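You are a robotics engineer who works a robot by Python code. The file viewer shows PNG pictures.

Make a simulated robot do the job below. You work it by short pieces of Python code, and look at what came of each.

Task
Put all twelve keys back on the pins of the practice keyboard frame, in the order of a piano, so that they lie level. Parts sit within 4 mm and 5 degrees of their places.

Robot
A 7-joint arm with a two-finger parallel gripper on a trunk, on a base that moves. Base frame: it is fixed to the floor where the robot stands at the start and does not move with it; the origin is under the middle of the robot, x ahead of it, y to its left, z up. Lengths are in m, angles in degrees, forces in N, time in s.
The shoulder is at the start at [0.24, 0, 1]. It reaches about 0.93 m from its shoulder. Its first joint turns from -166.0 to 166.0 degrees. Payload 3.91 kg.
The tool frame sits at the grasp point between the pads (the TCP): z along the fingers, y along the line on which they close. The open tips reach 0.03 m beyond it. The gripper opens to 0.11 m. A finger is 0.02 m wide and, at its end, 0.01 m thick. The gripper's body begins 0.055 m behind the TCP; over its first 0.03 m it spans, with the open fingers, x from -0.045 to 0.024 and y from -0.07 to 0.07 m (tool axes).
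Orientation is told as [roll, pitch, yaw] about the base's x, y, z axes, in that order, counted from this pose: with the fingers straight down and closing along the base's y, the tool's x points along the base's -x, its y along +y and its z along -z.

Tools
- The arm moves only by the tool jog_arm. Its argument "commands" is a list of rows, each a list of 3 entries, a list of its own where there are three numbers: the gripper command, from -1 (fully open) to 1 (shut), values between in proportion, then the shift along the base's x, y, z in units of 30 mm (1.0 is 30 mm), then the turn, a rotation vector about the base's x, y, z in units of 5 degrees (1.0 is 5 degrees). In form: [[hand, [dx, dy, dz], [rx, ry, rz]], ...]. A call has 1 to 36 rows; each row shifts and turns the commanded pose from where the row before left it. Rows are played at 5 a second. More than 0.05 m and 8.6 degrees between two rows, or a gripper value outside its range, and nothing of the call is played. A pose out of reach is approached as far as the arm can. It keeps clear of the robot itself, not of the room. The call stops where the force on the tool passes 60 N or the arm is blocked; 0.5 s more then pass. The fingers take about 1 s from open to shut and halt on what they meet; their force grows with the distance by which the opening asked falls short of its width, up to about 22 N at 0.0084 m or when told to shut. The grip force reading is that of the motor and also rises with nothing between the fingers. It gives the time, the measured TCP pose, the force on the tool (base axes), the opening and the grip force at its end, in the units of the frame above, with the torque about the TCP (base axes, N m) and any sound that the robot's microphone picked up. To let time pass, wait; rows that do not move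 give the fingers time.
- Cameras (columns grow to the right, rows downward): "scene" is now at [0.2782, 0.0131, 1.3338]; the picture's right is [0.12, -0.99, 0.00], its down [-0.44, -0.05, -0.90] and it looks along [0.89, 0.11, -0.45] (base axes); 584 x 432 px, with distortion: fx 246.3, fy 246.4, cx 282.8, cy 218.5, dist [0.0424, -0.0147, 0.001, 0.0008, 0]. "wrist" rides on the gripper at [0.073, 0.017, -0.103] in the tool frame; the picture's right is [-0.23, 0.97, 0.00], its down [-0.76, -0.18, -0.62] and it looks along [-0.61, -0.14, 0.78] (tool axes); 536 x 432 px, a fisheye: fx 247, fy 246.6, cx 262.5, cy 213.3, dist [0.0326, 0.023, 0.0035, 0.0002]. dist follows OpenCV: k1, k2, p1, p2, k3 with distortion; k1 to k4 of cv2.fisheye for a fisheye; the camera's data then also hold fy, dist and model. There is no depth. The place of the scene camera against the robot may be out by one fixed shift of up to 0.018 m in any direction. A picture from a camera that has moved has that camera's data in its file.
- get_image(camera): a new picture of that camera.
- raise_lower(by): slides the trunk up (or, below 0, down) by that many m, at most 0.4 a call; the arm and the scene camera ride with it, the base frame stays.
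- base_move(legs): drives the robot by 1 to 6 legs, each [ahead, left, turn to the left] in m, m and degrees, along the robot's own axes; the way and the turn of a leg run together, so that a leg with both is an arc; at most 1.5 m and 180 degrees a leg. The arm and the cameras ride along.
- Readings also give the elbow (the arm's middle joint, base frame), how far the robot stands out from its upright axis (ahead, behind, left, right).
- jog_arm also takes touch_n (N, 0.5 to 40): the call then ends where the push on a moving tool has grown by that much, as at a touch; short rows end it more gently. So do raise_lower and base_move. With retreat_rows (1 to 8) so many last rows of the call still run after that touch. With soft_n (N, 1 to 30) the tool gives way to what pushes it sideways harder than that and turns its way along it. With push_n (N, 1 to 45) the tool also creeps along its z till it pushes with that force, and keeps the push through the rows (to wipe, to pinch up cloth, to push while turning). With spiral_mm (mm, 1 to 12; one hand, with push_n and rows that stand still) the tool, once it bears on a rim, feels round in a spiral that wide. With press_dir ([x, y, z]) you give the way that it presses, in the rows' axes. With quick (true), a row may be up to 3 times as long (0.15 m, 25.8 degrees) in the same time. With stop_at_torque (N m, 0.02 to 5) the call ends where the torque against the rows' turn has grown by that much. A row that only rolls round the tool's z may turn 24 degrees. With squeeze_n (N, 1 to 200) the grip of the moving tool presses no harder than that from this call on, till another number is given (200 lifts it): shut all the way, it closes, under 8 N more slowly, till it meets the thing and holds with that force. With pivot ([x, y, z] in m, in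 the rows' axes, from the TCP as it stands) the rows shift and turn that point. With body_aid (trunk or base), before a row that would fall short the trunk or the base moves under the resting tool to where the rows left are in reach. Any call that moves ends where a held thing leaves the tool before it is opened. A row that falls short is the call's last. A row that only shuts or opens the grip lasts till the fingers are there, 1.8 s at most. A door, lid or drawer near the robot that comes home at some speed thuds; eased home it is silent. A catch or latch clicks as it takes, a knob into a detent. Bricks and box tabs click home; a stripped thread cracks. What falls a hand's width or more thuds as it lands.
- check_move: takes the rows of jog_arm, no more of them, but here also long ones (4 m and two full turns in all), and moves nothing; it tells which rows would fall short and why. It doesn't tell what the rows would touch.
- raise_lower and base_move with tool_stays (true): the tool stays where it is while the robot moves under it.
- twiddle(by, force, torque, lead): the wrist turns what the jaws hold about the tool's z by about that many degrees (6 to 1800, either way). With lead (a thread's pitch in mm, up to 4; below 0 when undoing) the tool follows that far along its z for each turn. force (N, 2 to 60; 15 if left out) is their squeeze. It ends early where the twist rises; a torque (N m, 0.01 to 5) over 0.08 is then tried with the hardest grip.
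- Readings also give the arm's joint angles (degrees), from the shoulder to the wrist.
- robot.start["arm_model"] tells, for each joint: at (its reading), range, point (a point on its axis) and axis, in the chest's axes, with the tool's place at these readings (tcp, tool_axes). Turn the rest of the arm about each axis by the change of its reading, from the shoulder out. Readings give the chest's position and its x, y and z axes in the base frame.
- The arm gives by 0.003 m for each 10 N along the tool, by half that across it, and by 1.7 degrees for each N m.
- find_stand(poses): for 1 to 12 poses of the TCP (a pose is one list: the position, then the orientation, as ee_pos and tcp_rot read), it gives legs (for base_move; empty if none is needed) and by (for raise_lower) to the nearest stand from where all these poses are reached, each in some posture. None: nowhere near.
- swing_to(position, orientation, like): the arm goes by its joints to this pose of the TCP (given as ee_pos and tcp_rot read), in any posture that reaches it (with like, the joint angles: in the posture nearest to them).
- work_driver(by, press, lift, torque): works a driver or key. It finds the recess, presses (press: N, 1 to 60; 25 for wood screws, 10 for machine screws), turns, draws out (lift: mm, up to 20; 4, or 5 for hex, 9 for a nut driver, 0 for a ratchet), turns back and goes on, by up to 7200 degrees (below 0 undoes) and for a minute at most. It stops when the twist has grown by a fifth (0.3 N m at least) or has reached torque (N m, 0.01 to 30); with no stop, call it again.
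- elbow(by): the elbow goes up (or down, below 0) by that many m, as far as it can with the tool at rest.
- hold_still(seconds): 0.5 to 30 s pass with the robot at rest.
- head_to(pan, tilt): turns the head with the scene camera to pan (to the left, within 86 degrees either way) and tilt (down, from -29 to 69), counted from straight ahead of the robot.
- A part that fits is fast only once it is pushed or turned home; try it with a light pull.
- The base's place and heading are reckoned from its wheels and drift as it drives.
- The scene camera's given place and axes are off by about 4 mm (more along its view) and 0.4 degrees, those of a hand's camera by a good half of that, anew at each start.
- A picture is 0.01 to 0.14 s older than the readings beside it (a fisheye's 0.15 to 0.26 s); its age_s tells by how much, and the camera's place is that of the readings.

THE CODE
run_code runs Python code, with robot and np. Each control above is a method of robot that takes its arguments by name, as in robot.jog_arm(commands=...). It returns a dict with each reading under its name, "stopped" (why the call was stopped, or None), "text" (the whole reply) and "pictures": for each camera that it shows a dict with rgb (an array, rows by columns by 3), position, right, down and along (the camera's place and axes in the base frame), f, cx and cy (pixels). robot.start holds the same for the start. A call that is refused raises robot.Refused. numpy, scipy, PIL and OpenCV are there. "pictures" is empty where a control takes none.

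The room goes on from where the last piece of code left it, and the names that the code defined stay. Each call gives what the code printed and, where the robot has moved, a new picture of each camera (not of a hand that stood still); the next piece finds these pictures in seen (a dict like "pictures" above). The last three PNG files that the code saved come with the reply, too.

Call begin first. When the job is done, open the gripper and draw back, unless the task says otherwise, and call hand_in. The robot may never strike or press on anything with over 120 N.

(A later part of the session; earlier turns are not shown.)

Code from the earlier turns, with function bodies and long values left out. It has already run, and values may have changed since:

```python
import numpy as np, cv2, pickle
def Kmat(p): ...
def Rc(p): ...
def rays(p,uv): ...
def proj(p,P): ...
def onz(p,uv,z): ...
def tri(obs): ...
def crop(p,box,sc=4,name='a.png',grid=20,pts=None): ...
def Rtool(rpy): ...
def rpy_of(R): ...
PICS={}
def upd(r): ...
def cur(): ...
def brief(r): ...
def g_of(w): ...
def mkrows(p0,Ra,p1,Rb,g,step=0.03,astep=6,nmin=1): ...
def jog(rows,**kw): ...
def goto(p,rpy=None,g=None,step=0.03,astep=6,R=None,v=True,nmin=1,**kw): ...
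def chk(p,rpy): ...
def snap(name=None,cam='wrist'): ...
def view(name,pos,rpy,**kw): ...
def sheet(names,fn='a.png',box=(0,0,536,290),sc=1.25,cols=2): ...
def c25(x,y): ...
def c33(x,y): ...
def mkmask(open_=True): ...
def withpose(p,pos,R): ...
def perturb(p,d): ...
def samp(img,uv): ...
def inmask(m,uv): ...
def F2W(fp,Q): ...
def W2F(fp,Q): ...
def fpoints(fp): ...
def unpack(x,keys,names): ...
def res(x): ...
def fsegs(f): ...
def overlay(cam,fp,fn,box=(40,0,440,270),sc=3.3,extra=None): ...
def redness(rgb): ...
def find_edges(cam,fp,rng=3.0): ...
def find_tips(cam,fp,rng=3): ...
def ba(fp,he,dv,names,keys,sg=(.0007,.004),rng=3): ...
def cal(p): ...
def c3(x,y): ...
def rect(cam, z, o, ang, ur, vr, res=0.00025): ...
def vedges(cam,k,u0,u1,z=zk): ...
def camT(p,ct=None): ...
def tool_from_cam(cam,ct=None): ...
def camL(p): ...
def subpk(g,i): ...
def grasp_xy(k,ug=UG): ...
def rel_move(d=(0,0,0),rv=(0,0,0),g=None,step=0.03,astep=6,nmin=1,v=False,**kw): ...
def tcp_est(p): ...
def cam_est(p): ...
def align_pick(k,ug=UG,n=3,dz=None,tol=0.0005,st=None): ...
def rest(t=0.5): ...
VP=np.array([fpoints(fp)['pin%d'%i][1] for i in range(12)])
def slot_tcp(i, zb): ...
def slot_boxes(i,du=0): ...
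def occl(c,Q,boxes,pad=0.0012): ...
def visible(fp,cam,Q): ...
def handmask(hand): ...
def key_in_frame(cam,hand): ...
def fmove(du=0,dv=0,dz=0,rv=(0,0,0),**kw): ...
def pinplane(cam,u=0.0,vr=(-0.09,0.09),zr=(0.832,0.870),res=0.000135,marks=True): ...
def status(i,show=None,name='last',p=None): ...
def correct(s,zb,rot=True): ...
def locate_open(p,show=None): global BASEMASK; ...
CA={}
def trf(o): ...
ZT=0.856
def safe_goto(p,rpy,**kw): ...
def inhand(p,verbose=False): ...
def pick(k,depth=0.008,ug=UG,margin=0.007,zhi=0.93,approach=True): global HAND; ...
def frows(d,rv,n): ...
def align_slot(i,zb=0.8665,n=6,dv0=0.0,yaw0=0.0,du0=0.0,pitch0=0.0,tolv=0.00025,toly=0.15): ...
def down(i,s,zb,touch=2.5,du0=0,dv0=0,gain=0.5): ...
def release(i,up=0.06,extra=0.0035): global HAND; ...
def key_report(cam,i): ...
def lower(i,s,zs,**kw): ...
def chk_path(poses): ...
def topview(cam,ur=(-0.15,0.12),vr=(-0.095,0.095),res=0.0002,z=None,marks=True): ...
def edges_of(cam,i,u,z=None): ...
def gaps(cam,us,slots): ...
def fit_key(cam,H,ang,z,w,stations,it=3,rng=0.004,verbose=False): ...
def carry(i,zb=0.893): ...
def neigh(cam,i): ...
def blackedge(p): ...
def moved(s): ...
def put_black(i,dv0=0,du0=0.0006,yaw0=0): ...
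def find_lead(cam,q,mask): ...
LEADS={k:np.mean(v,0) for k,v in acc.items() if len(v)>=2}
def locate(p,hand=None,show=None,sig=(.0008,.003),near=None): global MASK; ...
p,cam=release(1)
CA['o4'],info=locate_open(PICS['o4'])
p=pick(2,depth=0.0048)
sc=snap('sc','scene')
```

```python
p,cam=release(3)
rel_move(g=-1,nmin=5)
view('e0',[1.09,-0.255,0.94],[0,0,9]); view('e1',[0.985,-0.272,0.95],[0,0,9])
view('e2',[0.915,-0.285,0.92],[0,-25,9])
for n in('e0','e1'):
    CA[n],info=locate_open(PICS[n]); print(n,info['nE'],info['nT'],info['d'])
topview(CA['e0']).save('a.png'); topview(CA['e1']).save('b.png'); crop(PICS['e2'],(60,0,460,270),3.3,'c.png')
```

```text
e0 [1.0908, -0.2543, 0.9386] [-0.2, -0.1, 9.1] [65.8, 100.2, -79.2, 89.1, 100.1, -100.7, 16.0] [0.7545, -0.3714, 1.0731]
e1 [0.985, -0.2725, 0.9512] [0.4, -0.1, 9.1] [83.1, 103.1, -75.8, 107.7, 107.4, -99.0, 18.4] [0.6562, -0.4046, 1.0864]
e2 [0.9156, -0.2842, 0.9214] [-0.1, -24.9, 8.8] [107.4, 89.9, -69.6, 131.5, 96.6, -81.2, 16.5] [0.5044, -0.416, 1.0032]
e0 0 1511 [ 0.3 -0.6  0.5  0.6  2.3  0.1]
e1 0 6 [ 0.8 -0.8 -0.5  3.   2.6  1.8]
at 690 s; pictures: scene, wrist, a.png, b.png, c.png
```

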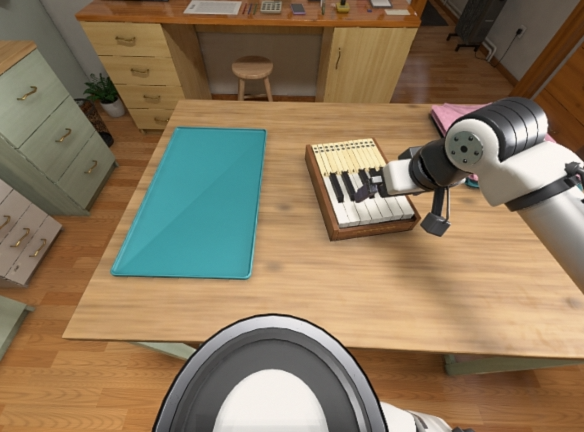

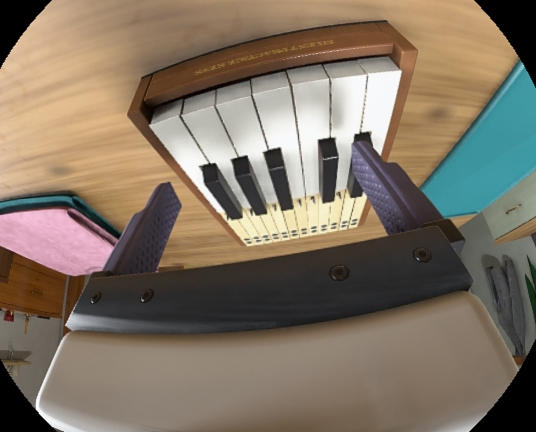

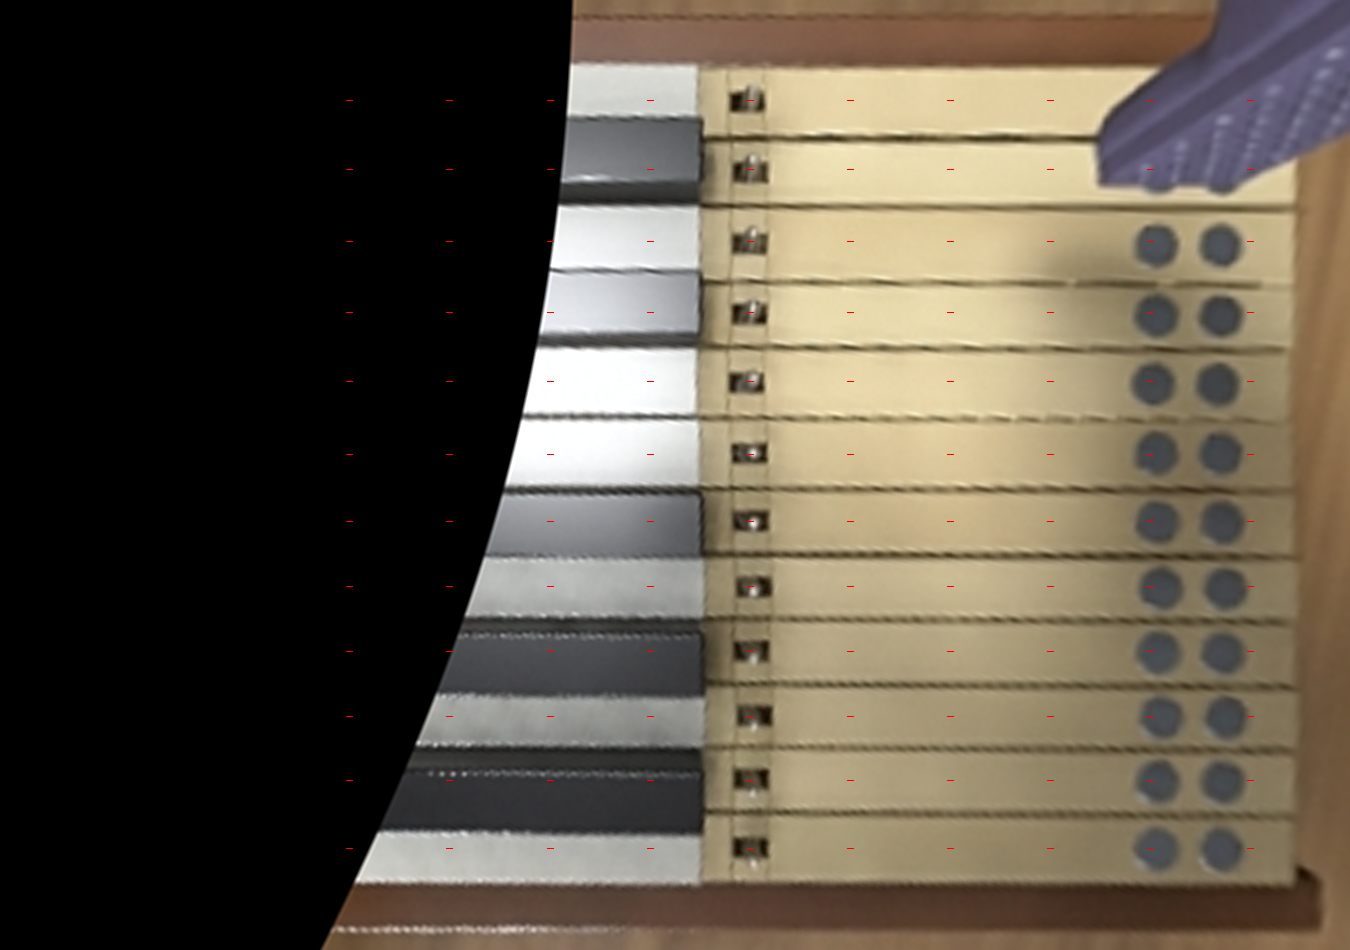

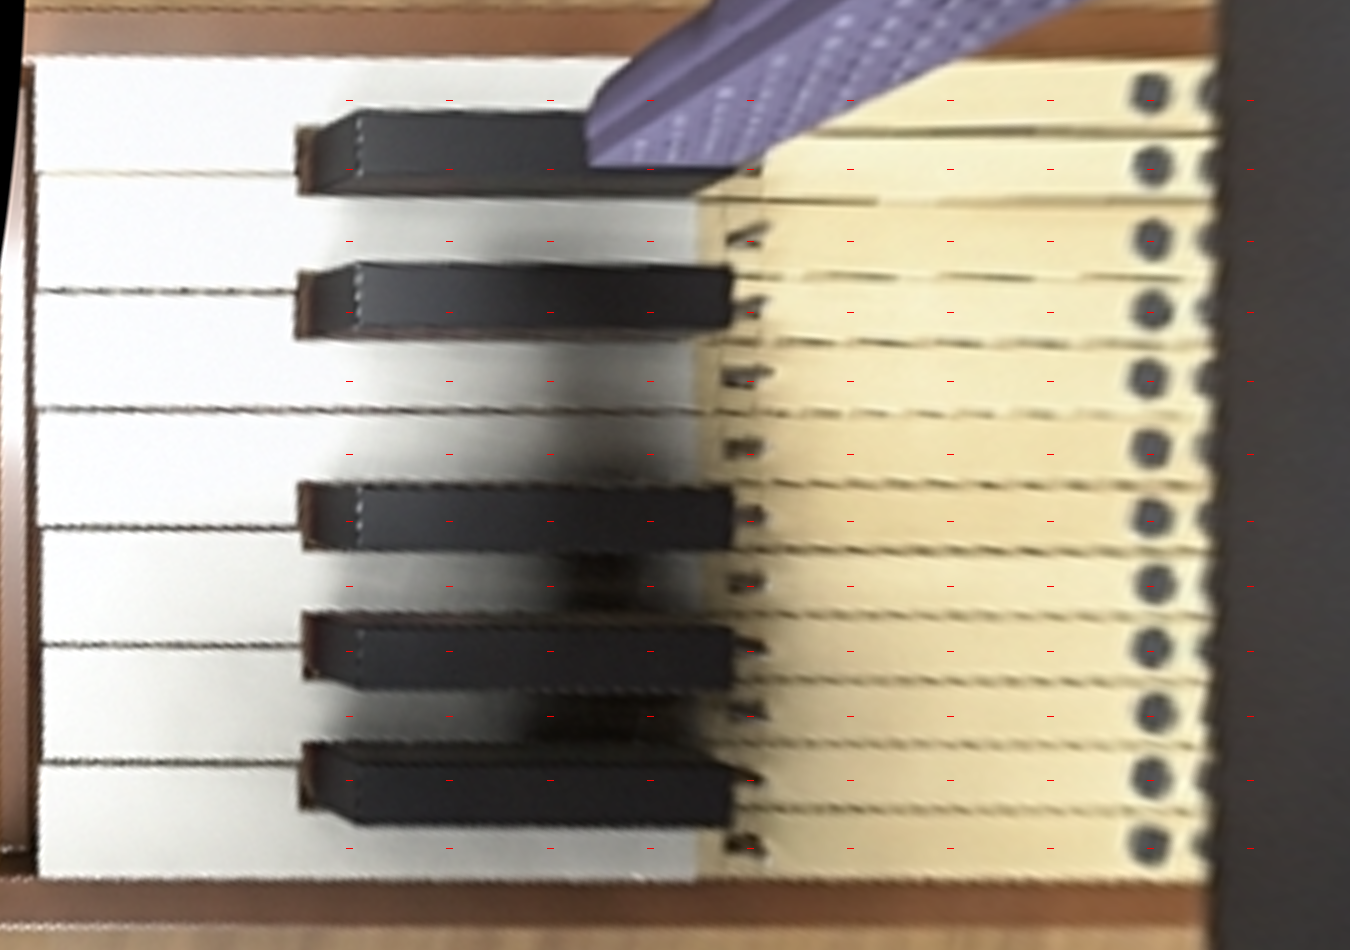

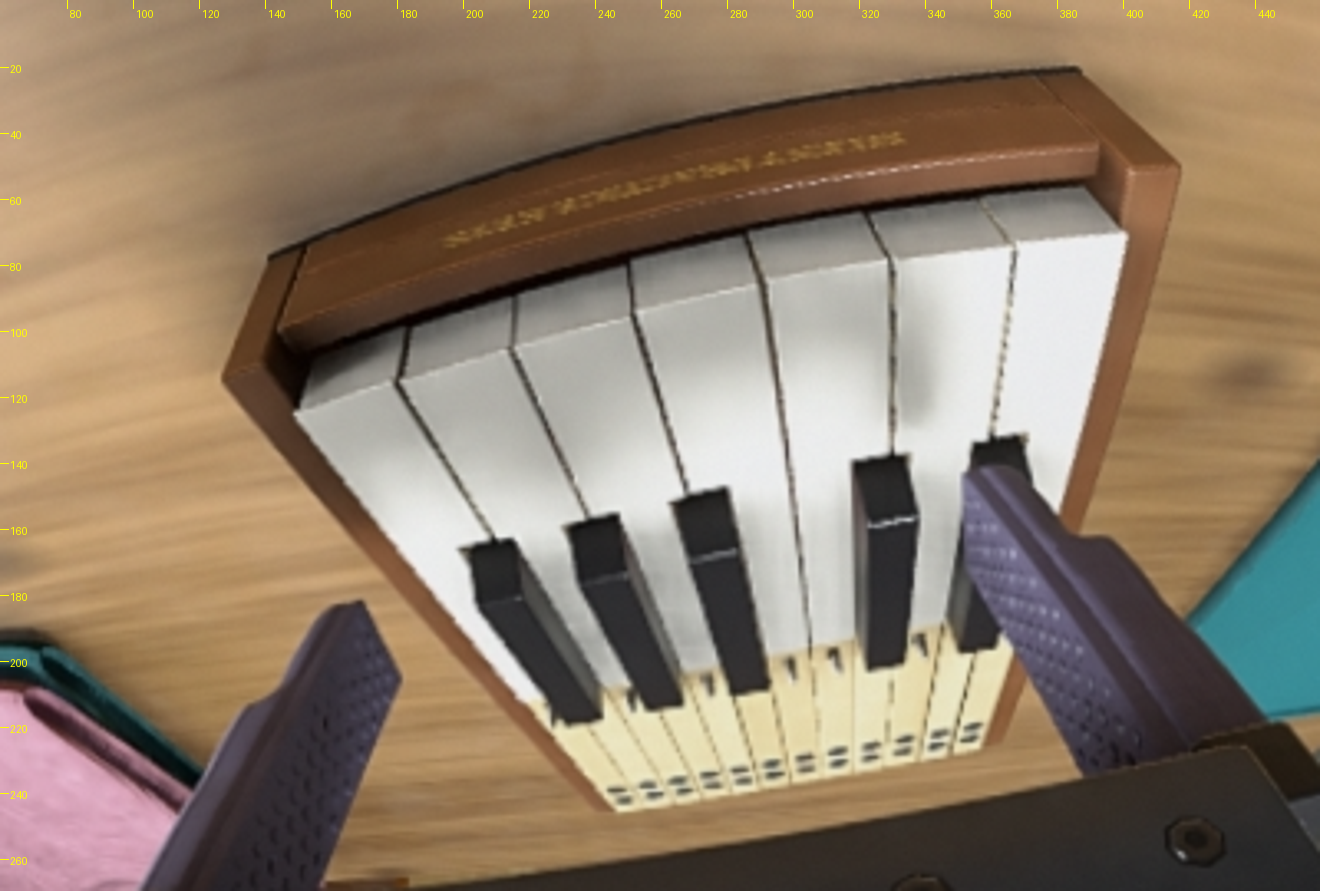

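```python
safe_goto([0.89,-0.22,1.02],[0,-5,9],g=-1)
r=safe_goto([0.85,-0.05,1.08],[0,0,0],g=-1); r=rest(2); brief(r)
sc=snap('fin','scene'); crop(sc,(290,125,440,275),6,'b.png')
```

```text
t 697.6 pos [0.8486, -0.0528, 1.0814] rot [0.3, -0.1, -0.2] F [0.3, 0.0, 0.3] M [0.0, -0.01, -0.06] w 0.1097 ff 0.1 | stop: None
    q [74.2, 115.6, -48.6, 125.6, 136.0, -103.1, 66.8] elb [0.6908, -0.3591, 1.1776] chest [0.4811, -0.0638, 0.9985] []
at 698 s; pictures: scene, wrist, b.png
```

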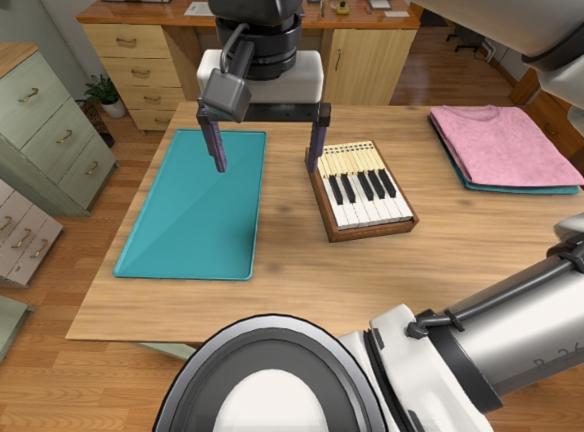

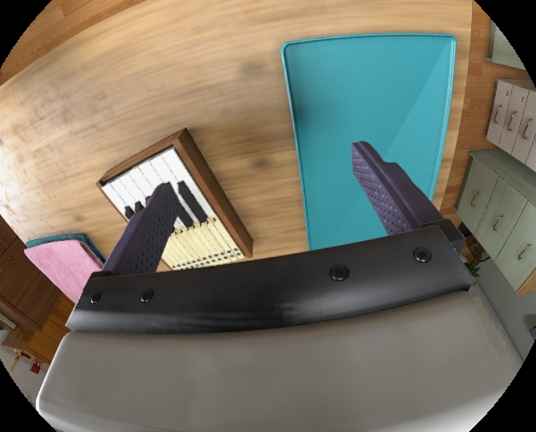

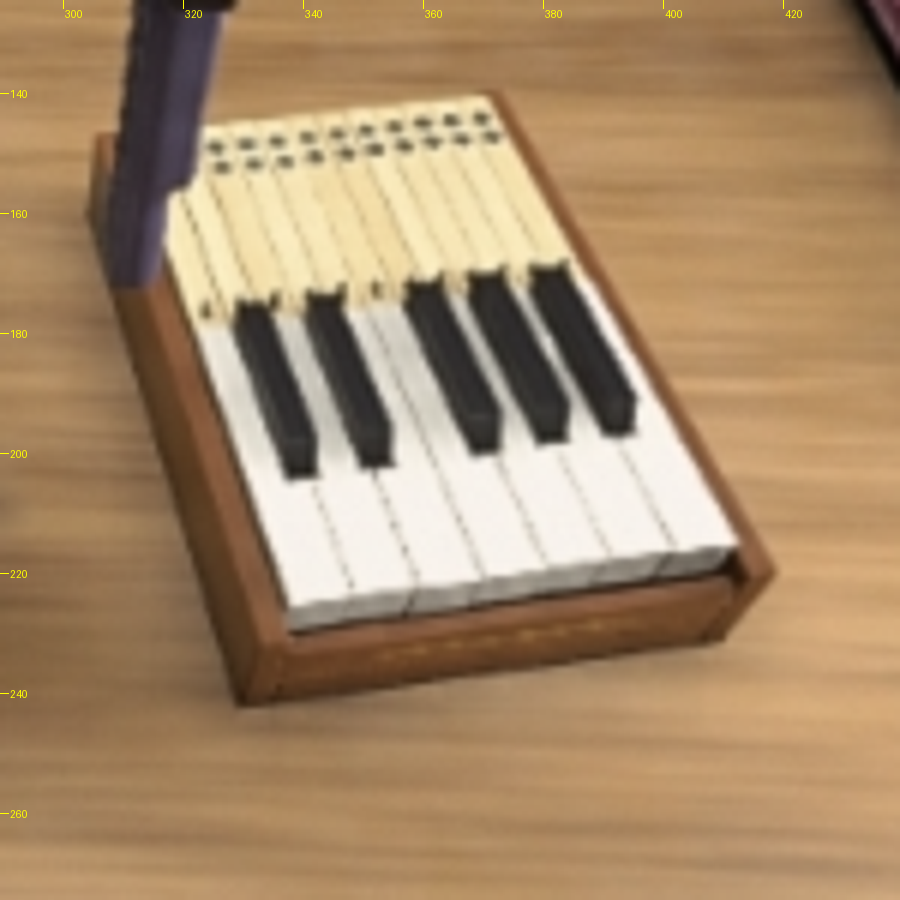

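Request:
hand_in()

```text
Handed in.
```

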